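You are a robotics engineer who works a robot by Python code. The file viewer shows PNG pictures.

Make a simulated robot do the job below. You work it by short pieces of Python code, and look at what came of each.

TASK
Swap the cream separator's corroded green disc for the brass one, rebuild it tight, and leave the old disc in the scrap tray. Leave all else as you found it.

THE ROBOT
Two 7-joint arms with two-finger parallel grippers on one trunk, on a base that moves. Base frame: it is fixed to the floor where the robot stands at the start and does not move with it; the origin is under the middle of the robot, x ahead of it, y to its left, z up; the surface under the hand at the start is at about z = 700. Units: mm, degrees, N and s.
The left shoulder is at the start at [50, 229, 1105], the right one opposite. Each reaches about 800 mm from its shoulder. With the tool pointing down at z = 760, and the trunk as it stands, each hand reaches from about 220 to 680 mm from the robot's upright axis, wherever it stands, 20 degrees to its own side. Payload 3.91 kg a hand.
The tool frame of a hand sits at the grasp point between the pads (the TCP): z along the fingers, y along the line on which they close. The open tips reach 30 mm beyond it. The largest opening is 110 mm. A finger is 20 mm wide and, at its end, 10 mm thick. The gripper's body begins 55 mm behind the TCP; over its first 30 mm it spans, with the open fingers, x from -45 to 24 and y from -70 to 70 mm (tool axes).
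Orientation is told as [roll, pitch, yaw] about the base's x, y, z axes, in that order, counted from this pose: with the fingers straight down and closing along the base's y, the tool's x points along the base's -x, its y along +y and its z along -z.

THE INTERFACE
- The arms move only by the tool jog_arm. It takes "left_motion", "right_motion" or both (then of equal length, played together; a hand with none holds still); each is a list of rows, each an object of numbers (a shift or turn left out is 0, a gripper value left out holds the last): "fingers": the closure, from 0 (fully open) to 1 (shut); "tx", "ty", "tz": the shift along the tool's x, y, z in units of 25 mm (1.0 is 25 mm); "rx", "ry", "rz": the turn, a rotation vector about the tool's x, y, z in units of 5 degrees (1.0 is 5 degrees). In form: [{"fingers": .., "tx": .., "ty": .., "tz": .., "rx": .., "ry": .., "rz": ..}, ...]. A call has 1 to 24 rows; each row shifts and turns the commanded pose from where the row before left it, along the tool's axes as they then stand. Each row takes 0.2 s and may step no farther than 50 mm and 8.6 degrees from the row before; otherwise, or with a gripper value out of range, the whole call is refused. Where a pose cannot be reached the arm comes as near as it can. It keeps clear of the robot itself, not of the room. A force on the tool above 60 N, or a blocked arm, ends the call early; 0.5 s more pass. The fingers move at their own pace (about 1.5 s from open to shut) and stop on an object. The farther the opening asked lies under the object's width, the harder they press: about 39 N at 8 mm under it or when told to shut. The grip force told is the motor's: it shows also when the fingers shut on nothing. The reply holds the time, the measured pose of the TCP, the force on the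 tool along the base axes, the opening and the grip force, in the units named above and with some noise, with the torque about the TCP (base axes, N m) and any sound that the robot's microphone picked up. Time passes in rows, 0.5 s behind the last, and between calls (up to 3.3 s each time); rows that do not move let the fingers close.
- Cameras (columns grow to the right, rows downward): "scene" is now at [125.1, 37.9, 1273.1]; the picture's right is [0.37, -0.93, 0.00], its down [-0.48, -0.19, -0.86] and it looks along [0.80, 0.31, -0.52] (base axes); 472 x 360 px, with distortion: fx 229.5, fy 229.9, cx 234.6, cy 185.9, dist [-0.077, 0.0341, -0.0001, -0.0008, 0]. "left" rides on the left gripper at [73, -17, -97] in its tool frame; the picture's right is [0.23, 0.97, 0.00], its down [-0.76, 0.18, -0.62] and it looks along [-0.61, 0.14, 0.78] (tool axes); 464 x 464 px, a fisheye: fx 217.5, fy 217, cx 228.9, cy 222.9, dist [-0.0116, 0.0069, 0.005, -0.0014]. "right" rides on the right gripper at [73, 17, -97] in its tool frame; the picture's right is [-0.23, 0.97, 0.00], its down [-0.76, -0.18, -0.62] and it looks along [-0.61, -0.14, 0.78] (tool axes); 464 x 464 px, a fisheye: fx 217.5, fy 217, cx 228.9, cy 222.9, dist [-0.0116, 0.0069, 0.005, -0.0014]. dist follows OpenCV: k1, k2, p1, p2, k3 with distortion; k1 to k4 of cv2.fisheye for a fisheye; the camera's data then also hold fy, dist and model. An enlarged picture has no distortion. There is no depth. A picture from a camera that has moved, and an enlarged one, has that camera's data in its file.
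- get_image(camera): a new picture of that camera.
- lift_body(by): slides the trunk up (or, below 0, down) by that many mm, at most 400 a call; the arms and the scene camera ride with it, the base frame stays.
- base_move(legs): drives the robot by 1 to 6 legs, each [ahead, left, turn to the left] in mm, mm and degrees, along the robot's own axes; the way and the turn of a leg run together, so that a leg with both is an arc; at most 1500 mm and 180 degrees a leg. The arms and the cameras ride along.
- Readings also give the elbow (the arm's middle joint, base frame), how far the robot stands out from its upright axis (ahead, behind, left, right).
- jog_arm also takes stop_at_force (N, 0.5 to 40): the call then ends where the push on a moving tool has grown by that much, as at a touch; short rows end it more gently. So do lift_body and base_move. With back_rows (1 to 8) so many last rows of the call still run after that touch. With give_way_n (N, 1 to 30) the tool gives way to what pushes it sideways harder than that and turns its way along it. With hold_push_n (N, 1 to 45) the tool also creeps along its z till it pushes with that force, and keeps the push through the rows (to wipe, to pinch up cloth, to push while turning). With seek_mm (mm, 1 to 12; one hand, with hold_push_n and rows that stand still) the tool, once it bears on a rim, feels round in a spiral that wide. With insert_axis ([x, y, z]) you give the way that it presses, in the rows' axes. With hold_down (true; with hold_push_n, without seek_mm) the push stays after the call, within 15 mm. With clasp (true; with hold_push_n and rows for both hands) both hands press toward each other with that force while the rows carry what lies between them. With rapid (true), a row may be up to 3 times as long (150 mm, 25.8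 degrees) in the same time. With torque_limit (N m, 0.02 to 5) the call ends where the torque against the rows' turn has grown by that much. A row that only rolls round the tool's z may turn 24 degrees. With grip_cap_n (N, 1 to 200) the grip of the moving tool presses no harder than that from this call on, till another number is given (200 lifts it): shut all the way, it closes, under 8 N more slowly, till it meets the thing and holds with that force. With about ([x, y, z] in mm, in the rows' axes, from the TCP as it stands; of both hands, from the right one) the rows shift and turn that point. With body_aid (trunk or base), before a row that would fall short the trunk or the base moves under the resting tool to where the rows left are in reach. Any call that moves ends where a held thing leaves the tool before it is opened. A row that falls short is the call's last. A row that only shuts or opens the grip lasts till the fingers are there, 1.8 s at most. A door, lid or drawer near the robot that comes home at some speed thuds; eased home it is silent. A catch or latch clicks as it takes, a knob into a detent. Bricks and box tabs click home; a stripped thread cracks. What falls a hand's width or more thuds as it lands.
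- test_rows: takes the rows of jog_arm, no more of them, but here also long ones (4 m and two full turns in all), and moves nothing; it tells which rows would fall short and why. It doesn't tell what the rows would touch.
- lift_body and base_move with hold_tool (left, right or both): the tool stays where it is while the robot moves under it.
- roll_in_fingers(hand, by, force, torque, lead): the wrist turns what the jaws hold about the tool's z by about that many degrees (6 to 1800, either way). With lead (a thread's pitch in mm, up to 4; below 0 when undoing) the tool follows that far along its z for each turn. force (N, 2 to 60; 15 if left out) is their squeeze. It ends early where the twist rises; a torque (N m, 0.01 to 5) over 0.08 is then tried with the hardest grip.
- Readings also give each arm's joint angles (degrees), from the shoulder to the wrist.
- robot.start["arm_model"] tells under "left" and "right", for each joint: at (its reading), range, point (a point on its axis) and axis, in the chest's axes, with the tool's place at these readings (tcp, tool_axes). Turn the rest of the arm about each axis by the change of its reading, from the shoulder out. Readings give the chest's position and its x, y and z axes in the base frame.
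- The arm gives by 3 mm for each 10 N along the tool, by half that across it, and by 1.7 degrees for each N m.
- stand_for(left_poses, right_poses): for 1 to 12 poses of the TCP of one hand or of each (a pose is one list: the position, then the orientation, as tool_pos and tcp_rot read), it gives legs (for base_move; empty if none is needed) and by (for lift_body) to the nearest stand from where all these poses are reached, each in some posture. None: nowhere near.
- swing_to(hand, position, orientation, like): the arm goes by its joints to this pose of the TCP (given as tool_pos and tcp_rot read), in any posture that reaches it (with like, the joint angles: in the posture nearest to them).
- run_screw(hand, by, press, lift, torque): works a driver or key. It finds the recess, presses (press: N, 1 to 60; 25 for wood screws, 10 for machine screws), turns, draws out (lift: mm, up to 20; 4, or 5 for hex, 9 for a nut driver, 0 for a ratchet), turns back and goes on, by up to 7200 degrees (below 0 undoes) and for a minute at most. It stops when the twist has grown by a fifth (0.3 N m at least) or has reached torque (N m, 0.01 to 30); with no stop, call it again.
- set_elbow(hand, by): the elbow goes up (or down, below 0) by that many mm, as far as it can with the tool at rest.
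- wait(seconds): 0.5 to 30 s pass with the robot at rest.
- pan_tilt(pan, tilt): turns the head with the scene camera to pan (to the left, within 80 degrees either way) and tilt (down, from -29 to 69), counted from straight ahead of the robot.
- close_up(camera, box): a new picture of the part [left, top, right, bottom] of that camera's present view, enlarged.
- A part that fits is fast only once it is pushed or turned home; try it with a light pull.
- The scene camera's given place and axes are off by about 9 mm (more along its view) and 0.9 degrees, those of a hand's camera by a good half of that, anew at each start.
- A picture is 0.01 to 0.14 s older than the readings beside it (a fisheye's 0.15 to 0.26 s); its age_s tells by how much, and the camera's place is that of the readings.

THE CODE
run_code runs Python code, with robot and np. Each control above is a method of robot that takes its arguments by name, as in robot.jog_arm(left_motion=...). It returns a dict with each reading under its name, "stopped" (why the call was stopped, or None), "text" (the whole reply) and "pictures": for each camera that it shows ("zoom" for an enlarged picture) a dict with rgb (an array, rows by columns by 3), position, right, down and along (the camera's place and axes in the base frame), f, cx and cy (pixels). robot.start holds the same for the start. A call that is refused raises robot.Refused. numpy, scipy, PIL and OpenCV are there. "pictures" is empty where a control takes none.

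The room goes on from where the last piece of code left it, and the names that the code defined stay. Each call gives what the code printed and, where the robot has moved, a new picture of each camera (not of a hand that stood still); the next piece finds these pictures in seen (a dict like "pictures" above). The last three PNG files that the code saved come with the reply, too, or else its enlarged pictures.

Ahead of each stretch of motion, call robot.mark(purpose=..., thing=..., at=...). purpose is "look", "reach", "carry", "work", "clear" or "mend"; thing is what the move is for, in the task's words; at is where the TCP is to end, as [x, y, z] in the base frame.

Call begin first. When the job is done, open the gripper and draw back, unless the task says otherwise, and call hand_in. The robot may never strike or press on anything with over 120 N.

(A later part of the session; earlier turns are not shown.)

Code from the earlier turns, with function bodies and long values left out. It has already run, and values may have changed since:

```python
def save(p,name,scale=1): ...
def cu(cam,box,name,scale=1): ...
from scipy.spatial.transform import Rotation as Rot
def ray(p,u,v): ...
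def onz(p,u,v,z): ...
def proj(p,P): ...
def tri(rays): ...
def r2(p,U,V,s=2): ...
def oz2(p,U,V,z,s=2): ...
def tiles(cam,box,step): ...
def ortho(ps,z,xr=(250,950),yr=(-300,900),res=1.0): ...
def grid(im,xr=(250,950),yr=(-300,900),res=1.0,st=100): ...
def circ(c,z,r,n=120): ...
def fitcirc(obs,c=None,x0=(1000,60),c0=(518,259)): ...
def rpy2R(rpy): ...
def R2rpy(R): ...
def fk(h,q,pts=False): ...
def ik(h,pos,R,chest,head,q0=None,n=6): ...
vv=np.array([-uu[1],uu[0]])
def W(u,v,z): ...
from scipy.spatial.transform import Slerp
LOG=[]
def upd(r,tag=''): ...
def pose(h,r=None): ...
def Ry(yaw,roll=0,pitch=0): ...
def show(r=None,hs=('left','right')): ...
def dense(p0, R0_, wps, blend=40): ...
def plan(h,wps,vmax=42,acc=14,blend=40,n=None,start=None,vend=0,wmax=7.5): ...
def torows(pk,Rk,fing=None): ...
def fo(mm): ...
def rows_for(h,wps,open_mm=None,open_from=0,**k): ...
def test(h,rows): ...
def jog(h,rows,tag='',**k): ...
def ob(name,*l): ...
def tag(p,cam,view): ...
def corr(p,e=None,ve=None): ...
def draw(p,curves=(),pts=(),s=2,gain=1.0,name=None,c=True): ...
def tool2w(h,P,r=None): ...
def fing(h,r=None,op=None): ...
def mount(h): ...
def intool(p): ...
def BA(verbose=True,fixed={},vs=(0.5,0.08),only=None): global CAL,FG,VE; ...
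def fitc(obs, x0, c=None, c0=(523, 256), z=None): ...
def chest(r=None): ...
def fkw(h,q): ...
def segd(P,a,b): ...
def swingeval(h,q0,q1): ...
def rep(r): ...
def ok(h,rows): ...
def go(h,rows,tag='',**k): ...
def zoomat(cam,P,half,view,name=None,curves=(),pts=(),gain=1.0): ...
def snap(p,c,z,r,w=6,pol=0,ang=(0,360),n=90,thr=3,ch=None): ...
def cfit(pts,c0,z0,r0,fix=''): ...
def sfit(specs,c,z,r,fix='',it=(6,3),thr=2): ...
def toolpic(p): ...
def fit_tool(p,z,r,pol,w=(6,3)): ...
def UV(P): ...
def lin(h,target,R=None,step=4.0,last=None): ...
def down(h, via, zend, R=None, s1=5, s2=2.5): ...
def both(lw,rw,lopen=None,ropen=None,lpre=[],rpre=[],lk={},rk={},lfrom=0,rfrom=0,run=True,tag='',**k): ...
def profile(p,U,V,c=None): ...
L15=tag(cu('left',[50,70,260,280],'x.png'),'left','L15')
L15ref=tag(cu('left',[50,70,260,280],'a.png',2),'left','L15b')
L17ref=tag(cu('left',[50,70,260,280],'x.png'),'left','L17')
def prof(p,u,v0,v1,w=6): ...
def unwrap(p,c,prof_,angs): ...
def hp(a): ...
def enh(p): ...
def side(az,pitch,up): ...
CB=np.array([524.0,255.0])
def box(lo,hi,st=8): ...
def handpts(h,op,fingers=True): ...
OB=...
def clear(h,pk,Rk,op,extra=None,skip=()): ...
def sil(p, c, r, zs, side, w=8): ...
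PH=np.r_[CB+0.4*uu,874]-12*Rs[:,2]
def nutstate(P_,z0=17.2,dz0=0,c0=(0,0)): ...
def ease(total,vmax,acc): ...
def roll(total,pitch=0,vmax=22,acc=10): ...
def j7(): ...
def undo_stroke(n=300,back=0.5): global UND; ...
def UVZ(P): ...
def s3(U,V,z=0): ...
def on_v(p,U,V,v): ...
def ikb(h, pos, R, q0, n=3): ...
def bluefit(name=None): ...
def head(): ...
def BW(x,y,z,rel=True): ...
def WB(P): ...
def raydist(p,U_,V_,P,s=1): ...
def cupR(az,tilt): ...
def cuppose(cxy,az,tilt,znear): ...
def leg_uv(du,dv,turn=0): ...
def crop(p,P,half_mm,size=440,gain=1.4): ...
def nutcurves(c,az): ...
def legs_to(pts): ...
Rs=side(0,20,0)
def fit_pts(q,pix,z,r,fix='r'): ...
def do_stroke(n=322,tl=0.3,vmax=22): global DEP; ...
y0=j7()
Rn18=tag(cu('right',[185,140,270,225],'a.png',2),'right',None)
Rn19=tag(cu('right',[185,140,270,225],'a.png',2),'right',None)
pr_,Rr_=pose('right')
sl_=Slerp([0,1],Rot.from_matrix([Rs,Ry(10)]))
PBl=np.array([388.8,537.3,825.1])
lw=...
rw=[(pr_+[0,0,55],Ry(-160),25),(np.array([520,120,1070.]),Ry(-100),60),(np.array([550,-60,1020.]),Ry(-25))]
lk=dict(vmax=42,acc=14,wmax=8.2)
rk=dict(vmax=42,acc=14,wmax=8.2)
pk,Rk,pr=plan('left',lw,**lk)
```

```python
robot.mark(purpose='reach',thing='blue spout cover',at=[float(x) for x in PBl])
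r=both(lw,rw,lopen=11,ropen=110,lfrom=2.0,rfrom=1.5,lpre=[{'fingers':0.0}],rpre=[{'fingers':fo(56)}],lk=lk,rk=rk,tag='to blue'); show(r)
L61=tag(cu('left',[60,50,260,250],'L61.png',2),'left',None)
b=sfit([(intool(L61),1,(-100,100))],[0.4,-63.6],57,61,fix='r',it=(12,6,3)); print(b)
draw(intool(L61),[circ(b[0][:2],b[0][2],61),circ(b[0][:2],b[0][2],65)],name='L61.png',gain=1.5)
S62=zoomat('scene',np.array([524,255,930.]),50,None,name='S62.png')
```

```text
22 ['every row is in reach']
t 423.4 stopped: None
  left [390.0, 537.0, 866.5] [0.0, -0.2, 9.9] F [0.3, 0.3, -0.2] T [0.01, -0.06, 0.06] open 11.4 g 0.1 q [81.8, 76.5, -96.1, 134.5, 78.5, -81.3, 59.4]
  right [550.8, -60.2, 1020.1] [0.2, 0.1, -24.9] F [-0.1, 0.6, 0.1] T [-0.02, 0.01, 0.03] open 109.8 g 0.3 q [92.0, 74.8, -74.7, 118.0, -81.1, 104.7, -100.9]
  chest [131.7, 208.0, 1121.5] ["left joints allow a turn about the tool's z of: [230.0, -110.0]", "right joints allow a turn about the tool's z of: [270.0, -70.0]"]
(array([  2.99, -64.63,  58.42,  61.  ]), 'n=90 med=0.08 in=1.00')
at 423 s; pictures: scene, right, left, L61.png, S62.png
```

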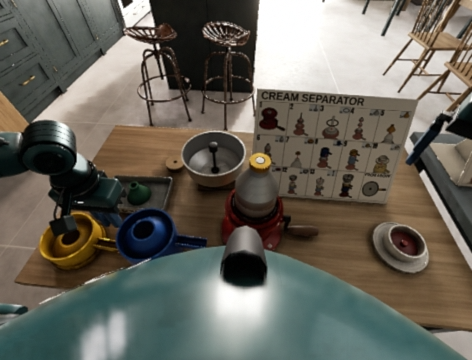

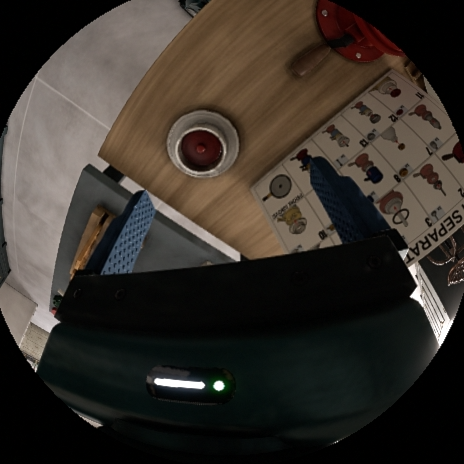

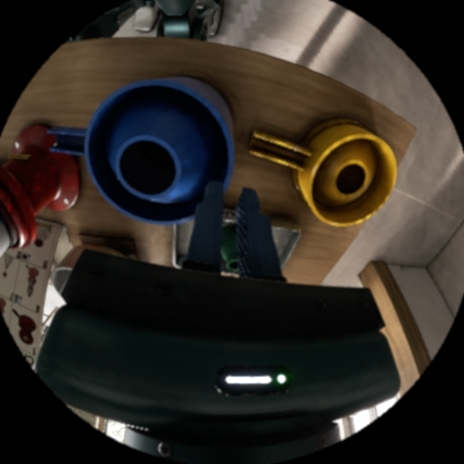

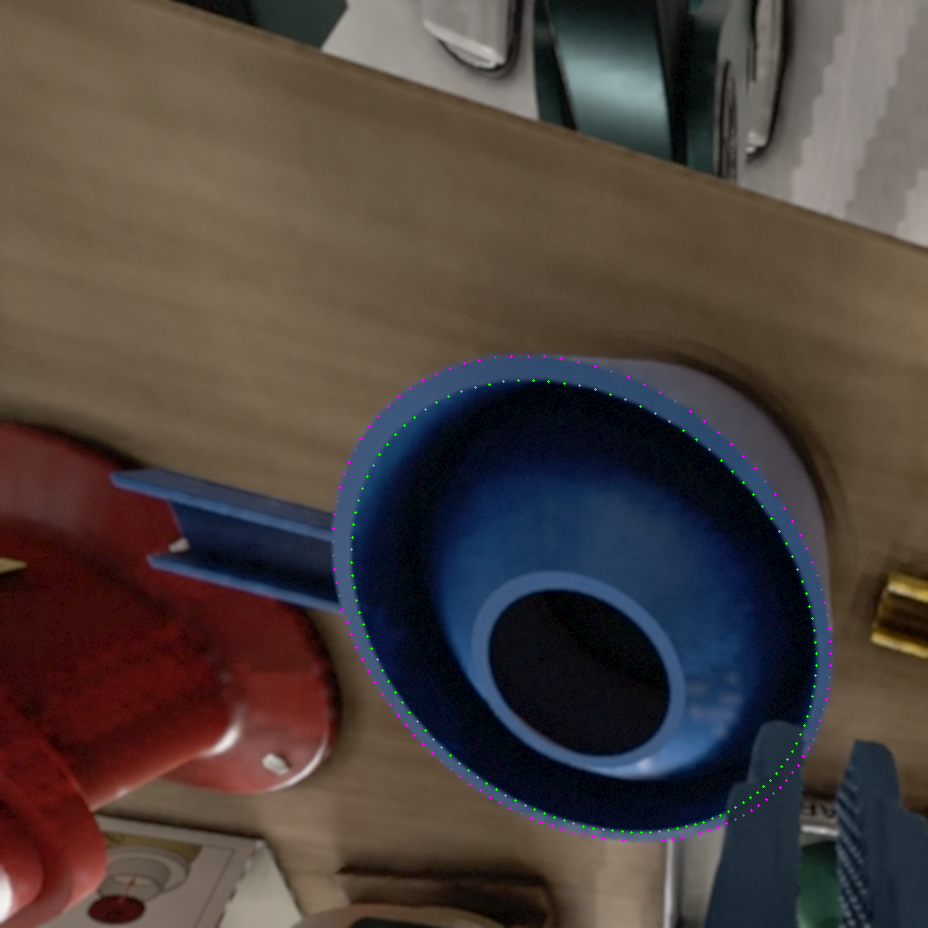

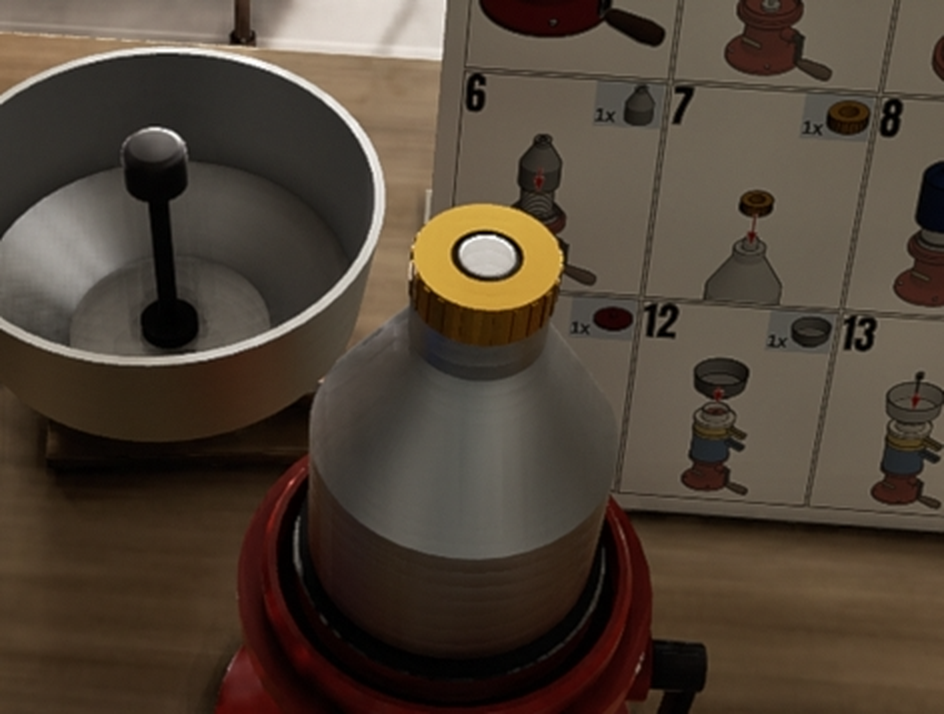

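```python
p,R=pose('left'); via=p+R@np.array([2.0,-0.9,16.0])
r=go('left',down('left',via,825.3,R=Ry(10),s1=5.5,s2=5),'blue down3',stop_at_force=4); show(r,('left',))
b=bluefit()
if not r['stopped'] and abs(b[1]+63.5)<2.5 and abs(b[0])<3:
    r=jog('left',[{'fingers':1.0},{'tx':0.0}],'blue pinch3',grip_cap_n=200); show(r,('left',)); b=bluefit('bl.png')
```

```text
t 426.1 stopped: stopped in row 9 (left hand): the force on the tool changed by as much as was asked; the commanded pose now lies on the row's line, as far along as the tool got
  left [388.4, 536.6, 827.7] [-0.1, 0.4, 10.0] F [-0.6, 0.6, -0.8] T [0.01, -0.01, 0.04] open 11.3 g 0.1 q [76.3, 74.6, -98.9, 132.0, 72.5, -76.4, 60.1]
  chest [131.7, 208.0, 1121.5] ["left joints allow a turn about the tool's z of: [230.0, -110.0]", "stopped in row 9 (left hand): the force on the tool changed by as much as was asked; the commanded pose now lies on the row's line, as far along as the tool got"]
blue in hand (array([  0.84, -63.95,  16.73,  61.  ]), 'n=90 med=0.07 in=1.00')
at 426 s; pictures: scene, left, x.png
```

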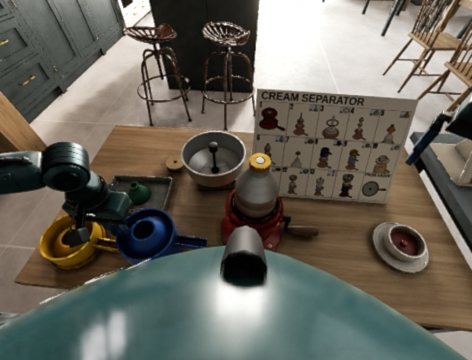

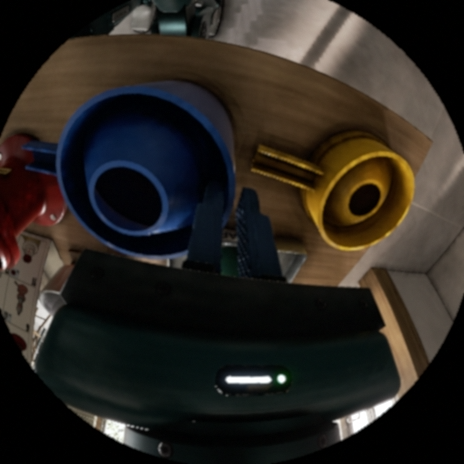

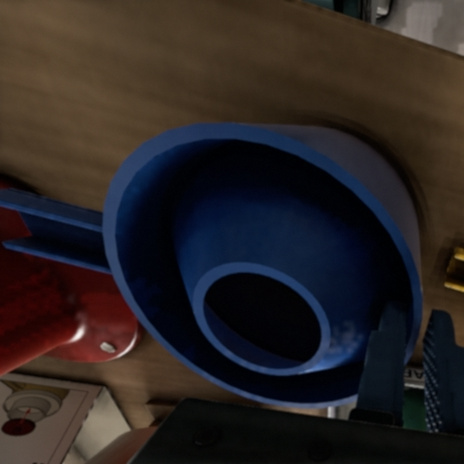

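```python
r=jog('left',[{'fingers':1.0},{'tz':1.0/25},{'tx':0.0}],'blue pinch3',grip_cap_n=200); show(r,('left',)); b=bluefit('bl.png')
print({k:v for k,v in OB.items()} if len(str(OB))<1500 else list(OB.keys()))
print(sfit([(intool(L17ref),1,(-100,100))],[0.4,-63.6],15.3,61,fix='r',it=(10,5,3)))
```

```text
t 427.0 stopped: None
  left [387.4, 536.3, 827.8] [-0.1, 0.2, 9.9] F [0.3, -0.3, 3.4] T [0.01, 0.05, 0.0] open 4.2 g 39.2 q [76.3, 74.7, -98.9, 132.1, 72.4, -76.4, 60.2]
  chest [131.6, 207.9, 1121.5] ["left joints allow a turn about the tool's z of: [230.0, -110.0]"]
blue in hand (array([  0.26, -63.4 ,  16.87,  61.  ]), 'n=82 med=0.06 in=1.00')
{'tank': (array([681.9, 407.1]), 94, 700, 814), 'plug': (array([681.9, 407.1]), 13, 700, 838), 'red': (array([524., 255.]), 70, 700, 833), 'flange': (array([524., 255.]), 84, 700, 717), 'blue': (array([398.74, 473.94]), 66, 700, 824), 'yellow': (array([360.01, 693.55]), 70, 700, 759), 'chamber': (array([ 573.36, -142.1 ]), 71, 700, 746), 'brass': (array([528.,  21.]), 37, 700, 752), 'block': (array([691., 553.]), 33, 700, 722), 'bsp0': (array([420.79, 348.87]), 14, 765, 784), 'bsp1': (array([418.71, 360.69]), 14, 765, 784), 'bsp2': (array([416.62, 372.5 ]), 14, 765, 784), 'bsp3': (array([414.54, 384.32]), 14, 765, 784), 'bsp4': (array([412.45, 396.14]), 14, 765, 784), 'bsp5': (array([410.37, 407.96]), 14, 765, 784), 'crank0': (array([552.25,  92.81]), 16, 700, 745), 'crank1': (array([549.65, 107.58]), 16, 700, 745), 'crank2': (array([547.04, 122.35]), 16, 700, 745), 'crank3': (array([544.44, 137.12]), 16, 700, 745), 'crank4': (array([541.83, 151.9 ]), 16, 700, 745), 'crank5': (array([539.23, 166.67]), 16, 700, 775), 'crank6': (array([536.62, 181.44]), 16, 700, 775), 'stack': (array([524., 255.]), 38, 833, 903), 'stack2': (array([524.,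 255.]), 27, 903, 925), 'stack3': (array([524., 255.]), 15, 925, 954), 'spindle': (array([524., 255.]), 9, 950, 975), 'hoodP': (array([440.7,  88.4]), 46, 700, 757), 'hoodP2': (array([440.7,  88.4]), 36, 757, 775), 'hoodP3': (array([440.7,  88.4]), 27, 775, 792), 'hoodP4': (array([440.7,  88.4]), 19, 790, 816)}
(array([  0.39, -63.43,  15.22,  61.  ]), 'n=82 med=0.07 in=1.00')
at 427 s; pictures: scene, left, bl.png
```

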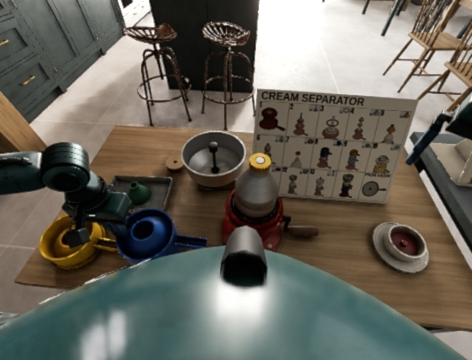

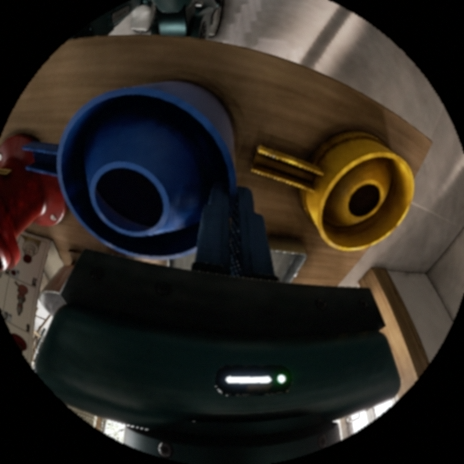

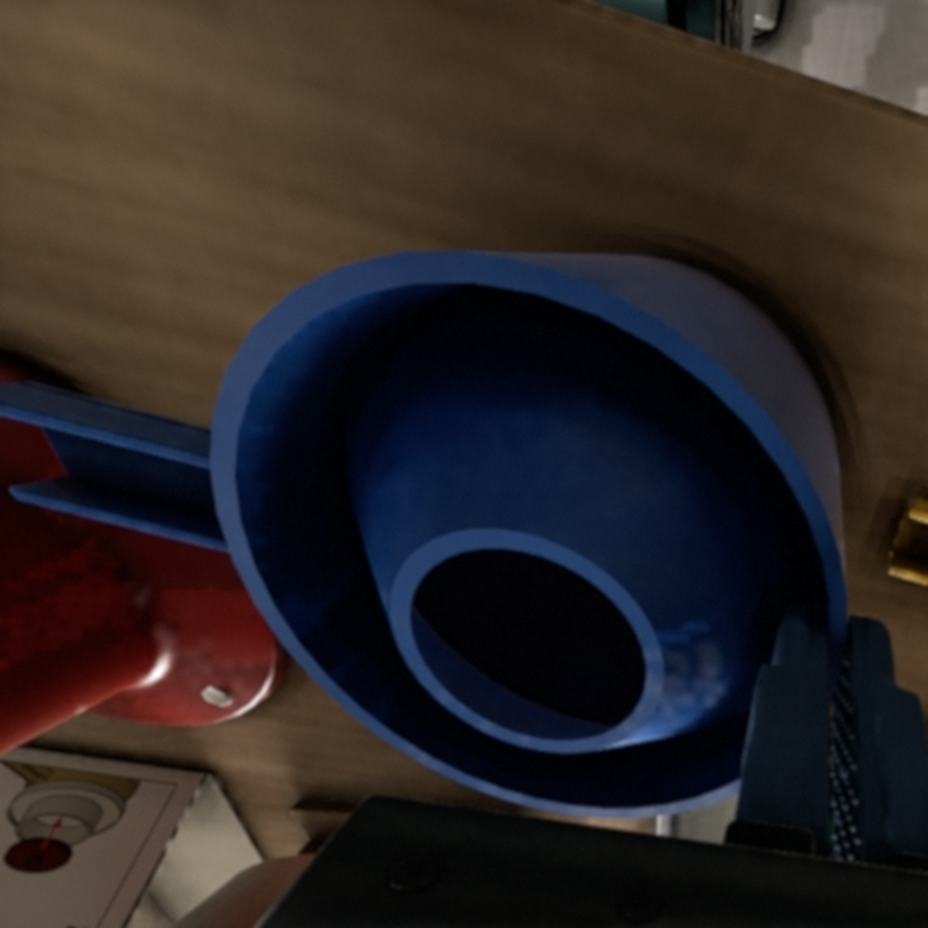

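```python
for k_ in [k for k in OB if k.startswith(('bsp','hoodP','brass','stack','blue'))]: OB.pop(k_)
OB.update({'hood':(CB,46,833,900),'hood2':(CB,37,900,925),'nut':(CB,22,925,975)})
t_=np.linspace(0,2*np.pi,24,endpoint=False)
cupx=np.concatenate([np.stack([65*np.cos(t_),-63.4+65*np.sin(t_),np.full(24,z)],1) for z in (17,70,127)]+[np.array([[x,y,z] for x in(-10,10) for y in np.linspace(-130,-202,7) for z in (60,100)])])
p,R=pose('left'); TB=np.r_[CB+63.4*vv,948.2]; print(TB)
wps=[(np.array([405,525,1080.]),Ry(10),70),(TB+[0,0,200],Ry(10),55),(TB+[0,0,62],Ry(10))]
pk,Rk,pr=plan('left',wps,vmax=36,acc=8); print(len(pk))
i_=[i for i,x in enumerate(pk) if np.linalg.norm(x[:2]-TB[:2])>3]
print(clear('left',pk[i_],Rk[i_],4,extra=cupx)); print(np.round([np.r_[UVZ(x)-[0,63.4,127]] for x in pk]))
```

```text
[512.99 317.44 948.2 ]
22
{'flange': (42, 0), 'spindle': (27, 13), 'nut': (20, 13), 'table': (1, 0)}
[[ -85.  237.  701.]
 [ -85.  237.  706.]
 [ -84.  236.  718.]
 [ -83.  235.  739.]
 [ -81.  233.  767.]
 [ -79.  231.  801.]
 [ -77.  229.  836.]
 [ -75.  227.  872.]
 [ -72.  223.  907.]
 [ -67.  209.  938.]
 [ -58.  184.  961.]
 [ -48.  153.  974.]
 [ -38.  121.  984.]
 [ -28.   88.  994.]
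 [ -17.   56. 1004.]
 [  -7.   23. 1008.]
 [  -0.    1.  984.]
 [   0.   -0.  949.]
 [   0.   -0.  921.]
 [   0.   -0.  901.]
 [   0.   -0.  888.]
 [   0.   -0.  883.]]
at 427 s; pictures: none, as the robot has not moved
```

```python
robot.mark(purpose='carry',thing='blue spout cover',at=[float(x) for x in TB])
r=go('left',rows_for('left',wps,vmax=36,acc=8),'blue carry back'); show(r,('left',))
b=bluefit('bl.png')
L62=tag(cu('left',[80,150,190,260],'L62.png',2),'left',None)
p,R=pose('left'); cc=R.T@(np.r_[CB,974]-p); print(cc)
draw(intool(L62),[circ(cc[:2],cc[2],9.4),circ(cc[:2],cc[2],19)],name='L62.png',gain=1.8)
S63=zoomat('scene',np.array([524,255,950.]),62,None,name='S63.png')
```

```text
t 431.6 stopped: None
  left [514.2, 315.6, 1010.0] [0.4, -0.1, 9.8] F [-0.6, 0.1, -1.5] T [0.12, 0.04, 0.0] open 4.2 g 38.5 q [105.6, 24.0, -93.4, 106.0, 104.3, -89.3, 81.7]
  chest [131.8, 208.1, 1121.8] ["left joints allow a turn about the tool's z of: [250.0, -120.0]"]
blue in hand (array([  0.26, -63.56,  17.78,  61.  ]), 'n=82 med=0.07 in=1.00')
[  0.72 -61.63  35.57]
at 432 s; pictures: scene, left, bl.png, L62.png, S63.png
```

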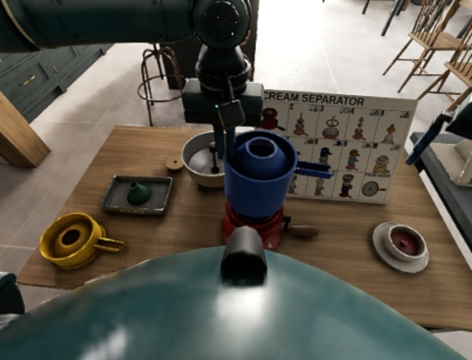

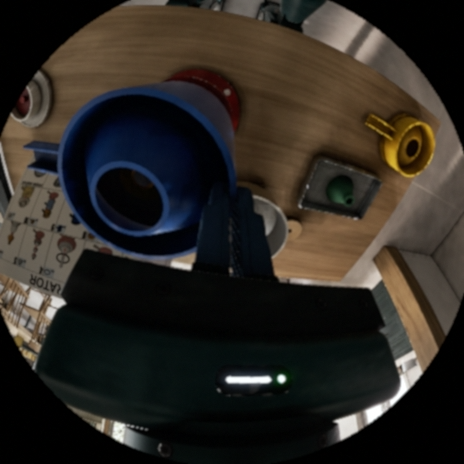

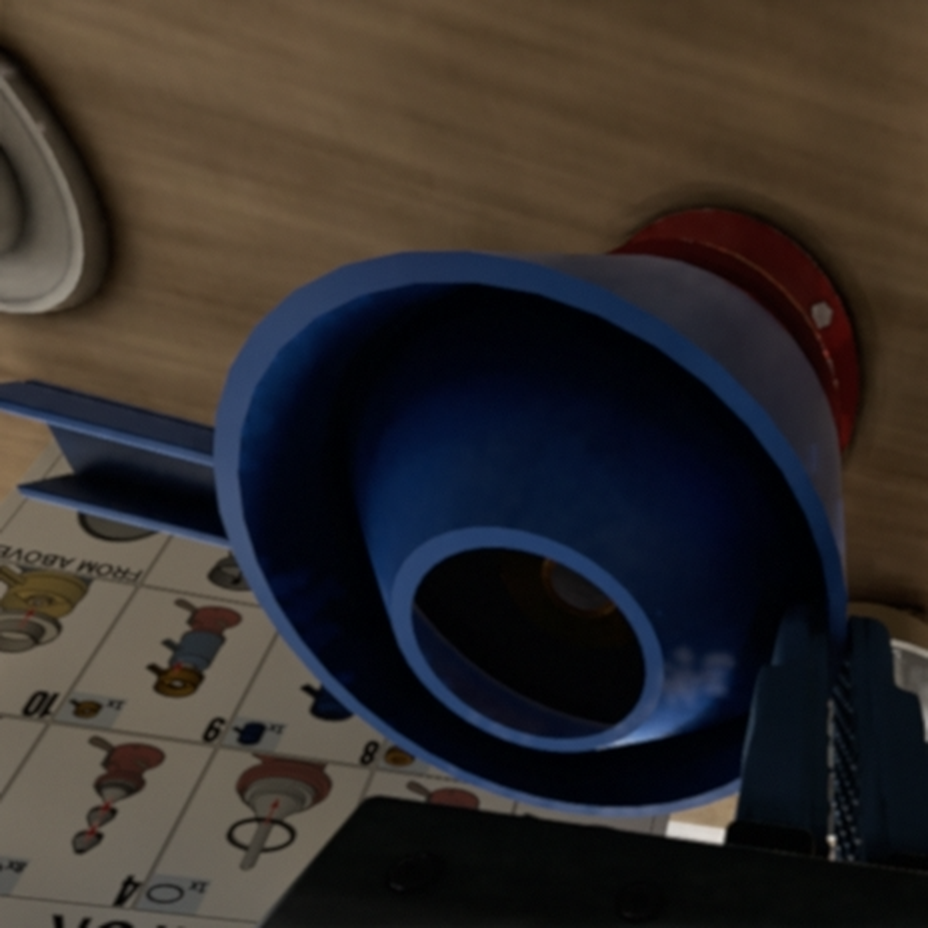

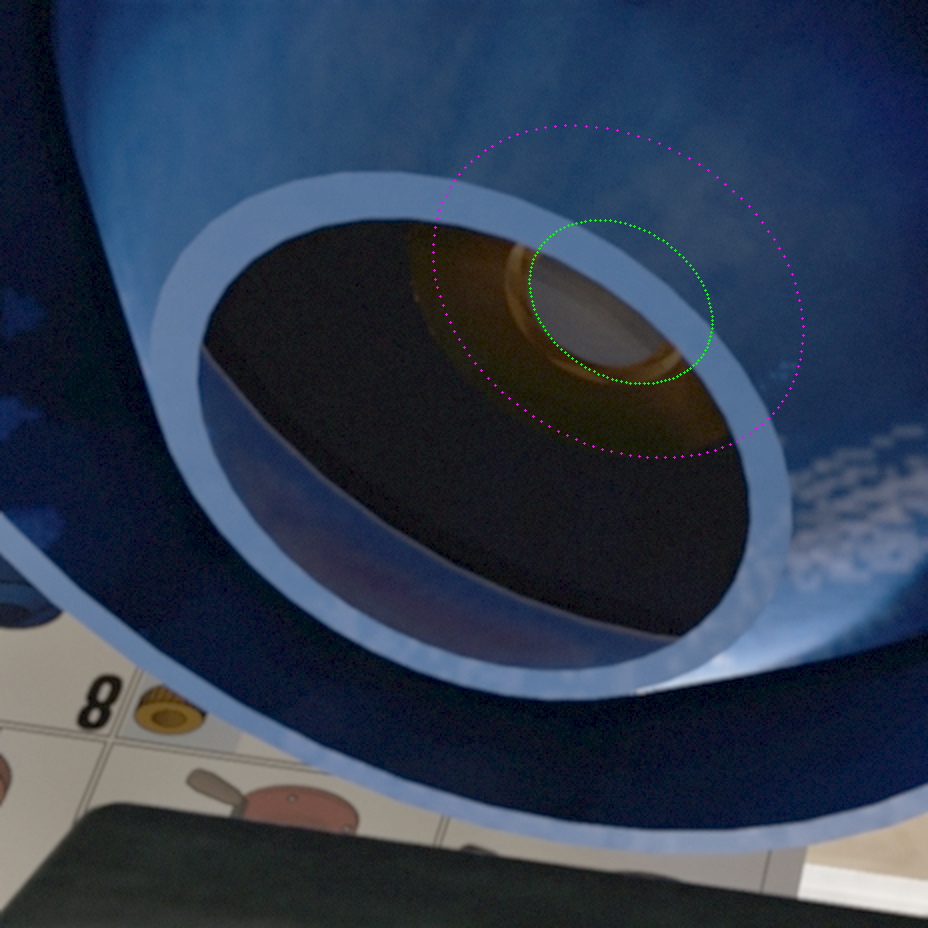

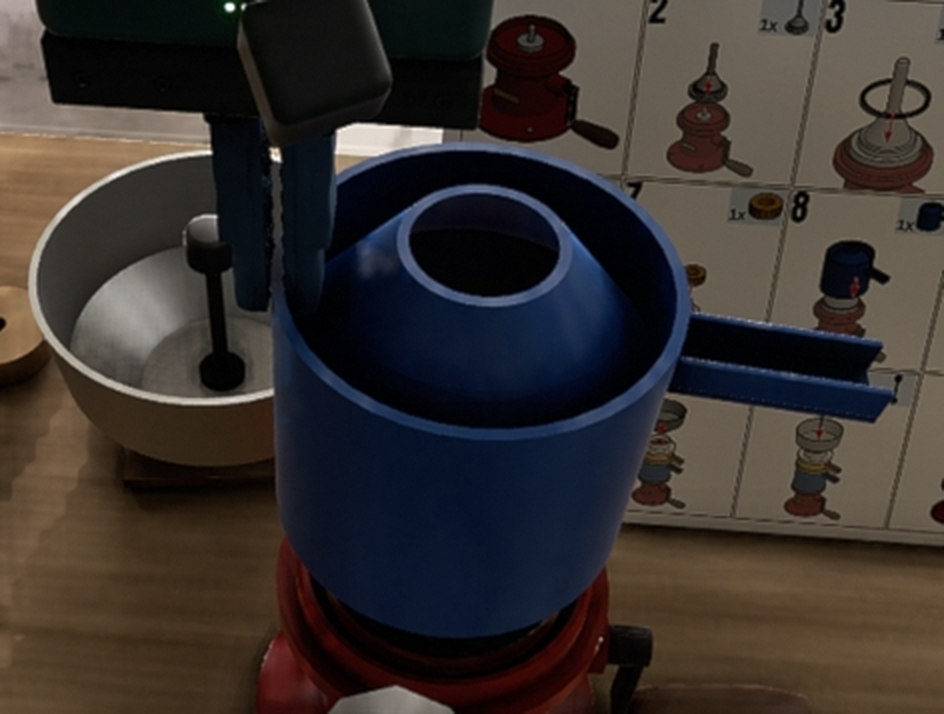

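```python
p,R=pose('left'); via=np.r_[p[:2]-0.5*vv,975]
R_=Ry(10)@Rot.from_euler('x',0.0,degrees=True).as_matrix()
r=go('left',down('left',via,945,R=R_,s1=5,s2=2.5),'blue seat',stop_at_force=5); show(r,('left',))
b=bluefit('bl.png')
S64=zoomat('scene',np.array([524,255,890.]),62,None,name='S64.png')
```

```text
t 436.3 stopped: stopped in row 20 (left hand): the force on the tool changed by as much as was asked; the commanded pose now lies on the row's line, as far along as the tool got
  left [512.7, 316.5, 947.0] [-0.1, 0.3, 10.3] F [-0.2, -0.4, -1.4] T [0.18, 0.04, 0.0] open 4.1 g 38.9 q [99.6, 24.2, -98.0, 107.6, 97.5, -83.4, 83.1]
  chest [131.2, 207.4, 1123.3] ["left joints allow a turn about the tool's z of: [250.0, -90.0]", "stopped in row 20 (left hand): the force on the tool changed by as much as was asked; the commanded pose now lies on the row's line, as far along as the tool got"]
blue in hand (array([  0.28, -63.48,  17.43,  61.  ]), 'n=82 med=0.07 in=1.00')
at 436 s; pictures: scene, left, bl.png, S64.png
```

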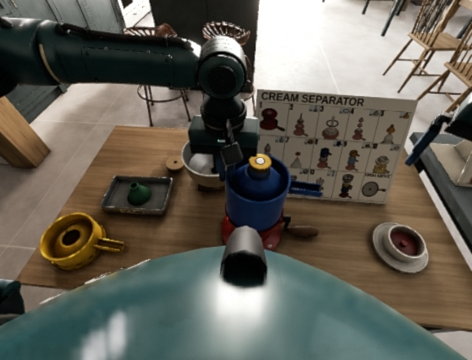

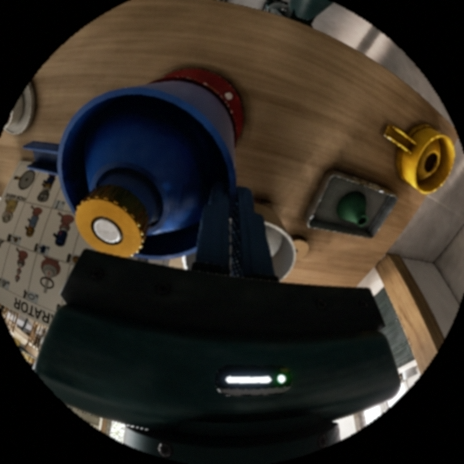

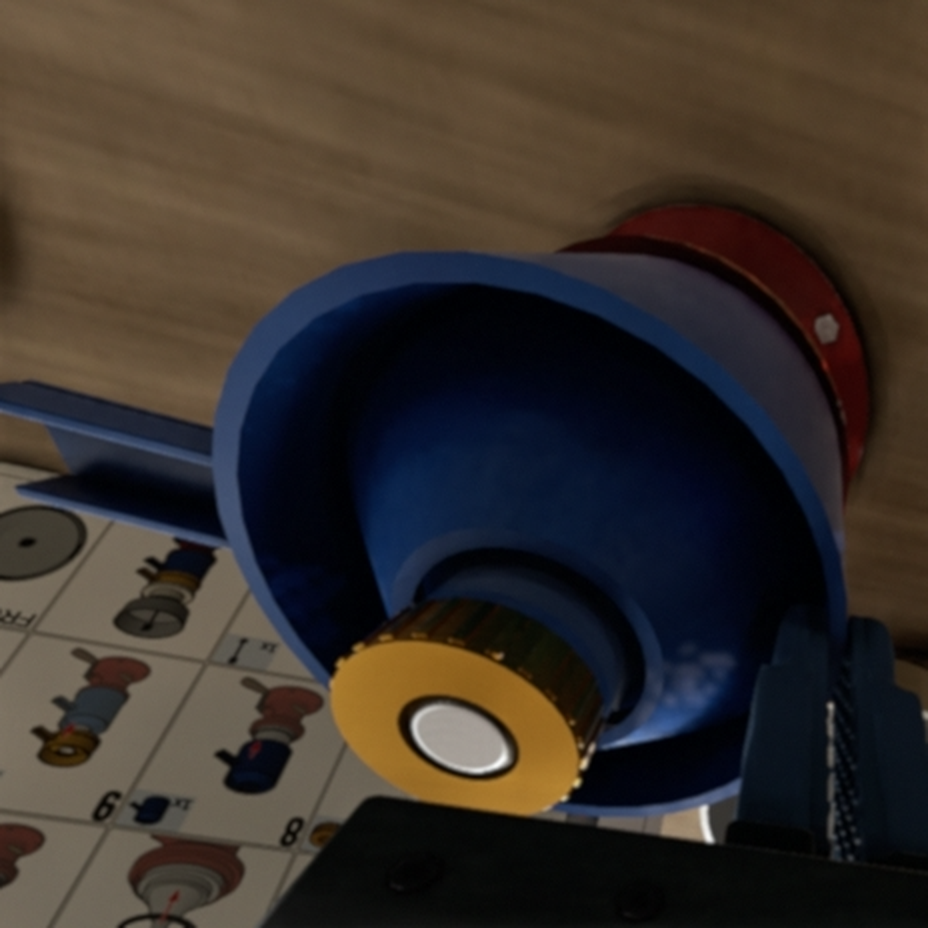

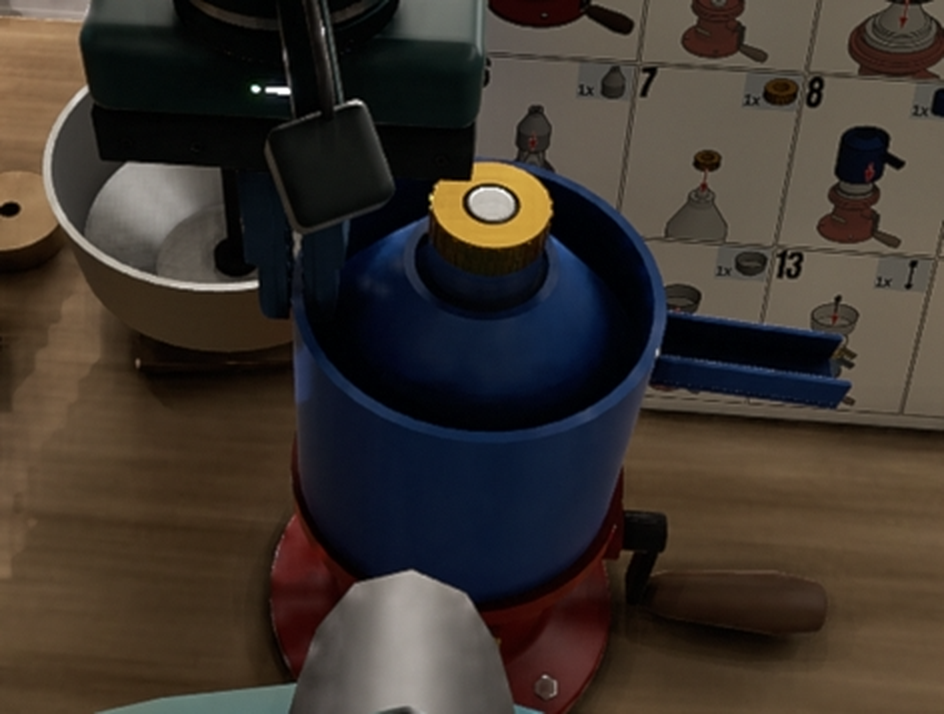

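```python
L64=tag(cu('left',[50,70,260,280],'x.png'),'left',None)
for P_ in (L17ref,L64):
    q=intool(P_)
    rim_=sfit([(q,1,(-100,100))],[0.4,-63.6],16,61,fix='r',it=(10,5,3))[0]
    nt=sfit([(q,1)],[0.4,-63.6],rim_[2]-44,9.4,fix='r',it=(6,4,3))
    print(rim_,nt,rim_[2]-nt[0][2])
save(np.hstack([L17ref['rgb'],L64['rgb']]),'cmp.png',2)
```

```text
[  0.39 -63.43  15.22  61.  ] (array([ 11.85, -57.61, -41.28,   9.4 ]), 'n=19 med=0.17 in=1.00') 56.49953556233799
[  0.29 -63.48  17.43  61.  ] (array([  0.55, -64.78, -24.58,   9.4 ]), 'n=90 med=0.00 in=1.00') 42.01826680074224
at 436 s; pictures: x.png, cmp.png
```

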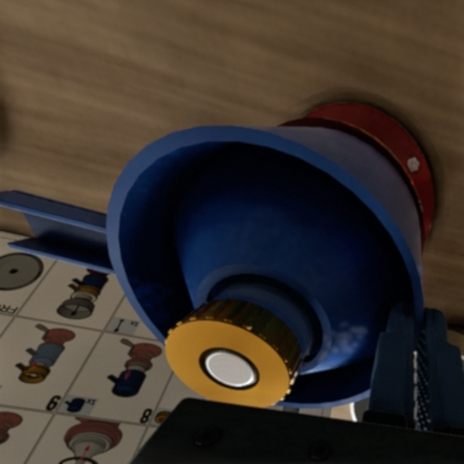

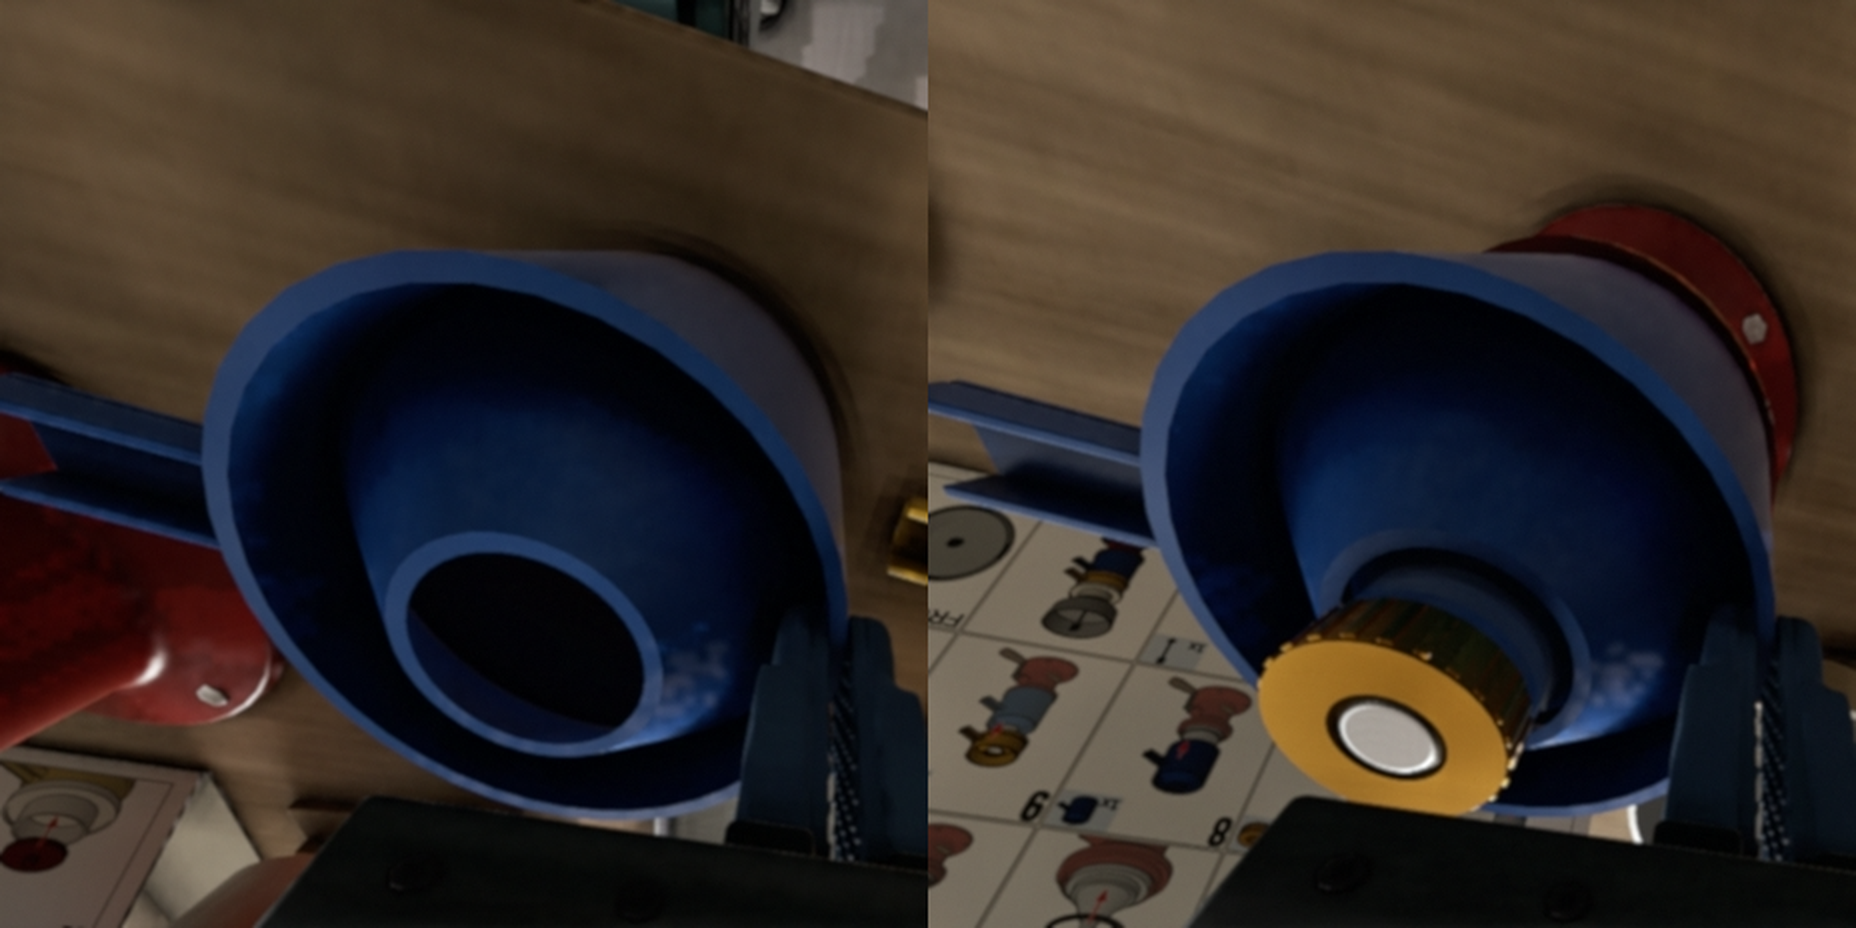

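```python
for P_ in (L15ref,L15,L64):
    q=intool(P_)
    rim_=sfit([(q,1,(-100,100))],[0.4,-63.6],16,61,fix='r',it=(10,5,3))[0]
    nt=sfit([(q,1)],[0.4,-64],rim_[2]-42.5,9.4,fix='r',it=(6,4,3))
    print(rim_,nt,rim_[2]-nt[0][2])
save(np.hstack([L15ref['rgb'],L64['rgb']]),'cmp.png',2)
for i in (23,24): print(LOG[i][1]['left_ft_force'])
```

```text
[  0.23 -63.39  15.17  61.  ] (array([ -1.1 , -64.39, -26.6 ,   9.4 ]), 'n=90 med=0.07 in=1.00') 41.76626453527564
[  0.21 -62.6   18.3   61.  ] (array([ -0.99, -62.98, -23.27,   9.4 ]), 'n=90 med=0.00 in=1.00') 41.56899407767369
[  0.29 -63.48  17.43  61.  ] (array([  0.55, -64.78, -24.58,   9.4 ]), 'n=90 med=0.00 in=1.00') 42.01529025095352
[0.3, -0.1, 0.6]
[-0.3, 1.3, -1.3]
at 436 s; pictures: cmp.png
```

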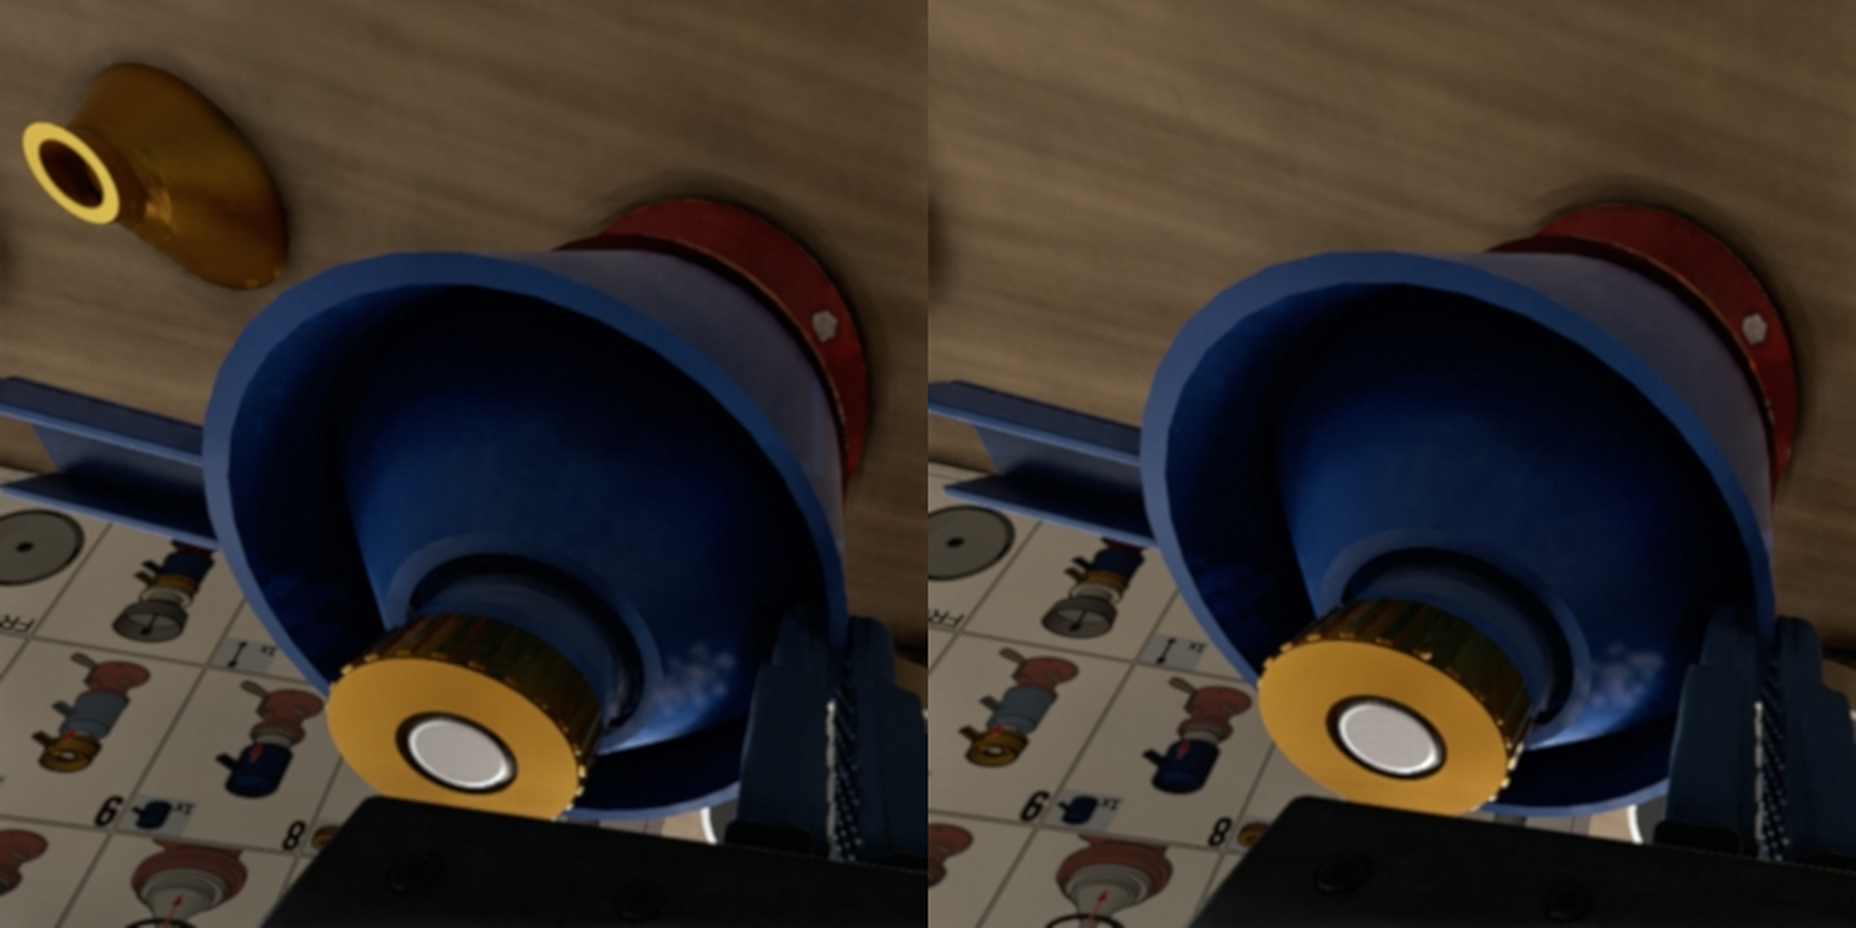

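```python
robot.mark(purpose='work',thing='blue spout cover',at=[float(x) for x in pose('left')[0]])
r=jog('left',[{'tx':1.3/25,'ty':-0.7/25,'tz':1.0/25},{'tz':1.2/25},{'tx':0.0},{'tx':0.0}],'blue press'); show(r,('left',))
L65=tag(cu('left',[50,70,260,280],'x.png'),'left',None); q=intool(L65)
rim_=sfit([(q,1,(-100,100))],[0.4,-63.6],16,61,fix='r',it=(10,5,3))[0]; nt=sfit([(q,1)],[0.4,-64],rim_[2]-42.5,9.4,fix='r',it=(6,4,3))[0]; print(rim_,nt,rim_-nt)
p,R=pose('left'); PYl=np.array([348.9,754.3,763.9])
wps=[(p+[0,0,62],Ry(10),40),(np.array([385,660,920.]),Ry(10.3),90),(PYl+[0,0,48],Ry(10.3))]
rows=[{'fingers':fo(10),'tz':-1.5/25},{'tx':0.0}]+rows_for('left',wps,open_mm=17,open_from=1.2,vmax=42,acc=11); print(len(rows))
if abs(rim_[2]-nt[2]-41.8)<0.8:
    robot.mark(purpose='reach',thing='yellow spout cover',at=[float(x) for x in PYl])
    r=go('left',rows,'to yellow'); show(r,('left',))
    L66=tag(cu('left',[60,50,260,250],'L66.png',2),'left',None)
    b=sfit([(intool(L66),1,(-100,100))],[0.4,-63.7],54,61,fix='r',it=(12,6,3)); print(b)
    draw(intool(L66),[circ(b[0][:2],b[0][2],61),circ(b[0][:2],b[0][2],65)],name='L66.png',gain=1.3)
```

```text
t 437.2 stopped: None
  left [512.7, 315.3, 946.7] [-0.2, 0.4, 10.4] F [0.5, -0.2, 5.3] T [0.11, 0.12, 0.03] open 4.1 g 39.0 q [99.5, 24.1, -98.0, 107.7, 97.4, -83.3, 83.4]
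  chest [131.0, 207.4, 1123.5] ["left joints allow a turn about the tool's z of: [250.0, -90.0]"]
[  0.28 -63.46  17.35  61.  ] [ -1.04 -63.76 -24.84   9.4 ] [ 1.32  0.3  42.19 51.6 ]
20
t 441.6 stopped: None
  left [350.6, 755.6, 811.4] [-0.2, -0.2, 10.2] F [0.7, 1.0, 0.0] T [0.0, -0.01, 0.01] open 17.0 g 0.1 q [84.8, 96.6, -108.2, 106.9, 83.5, -67.3, 12.1]
  chest [131.2, 207.4, 1122.9] ["left joints allow a turn about the tool's z of: [180.0, -160.0]"]
(array([  2.27, -63.92,  56.44,  61.  ]), 'n=73 med=0.01 in=0.97')
at 442 s; pictures: scene, left, x.png, L66.png
```

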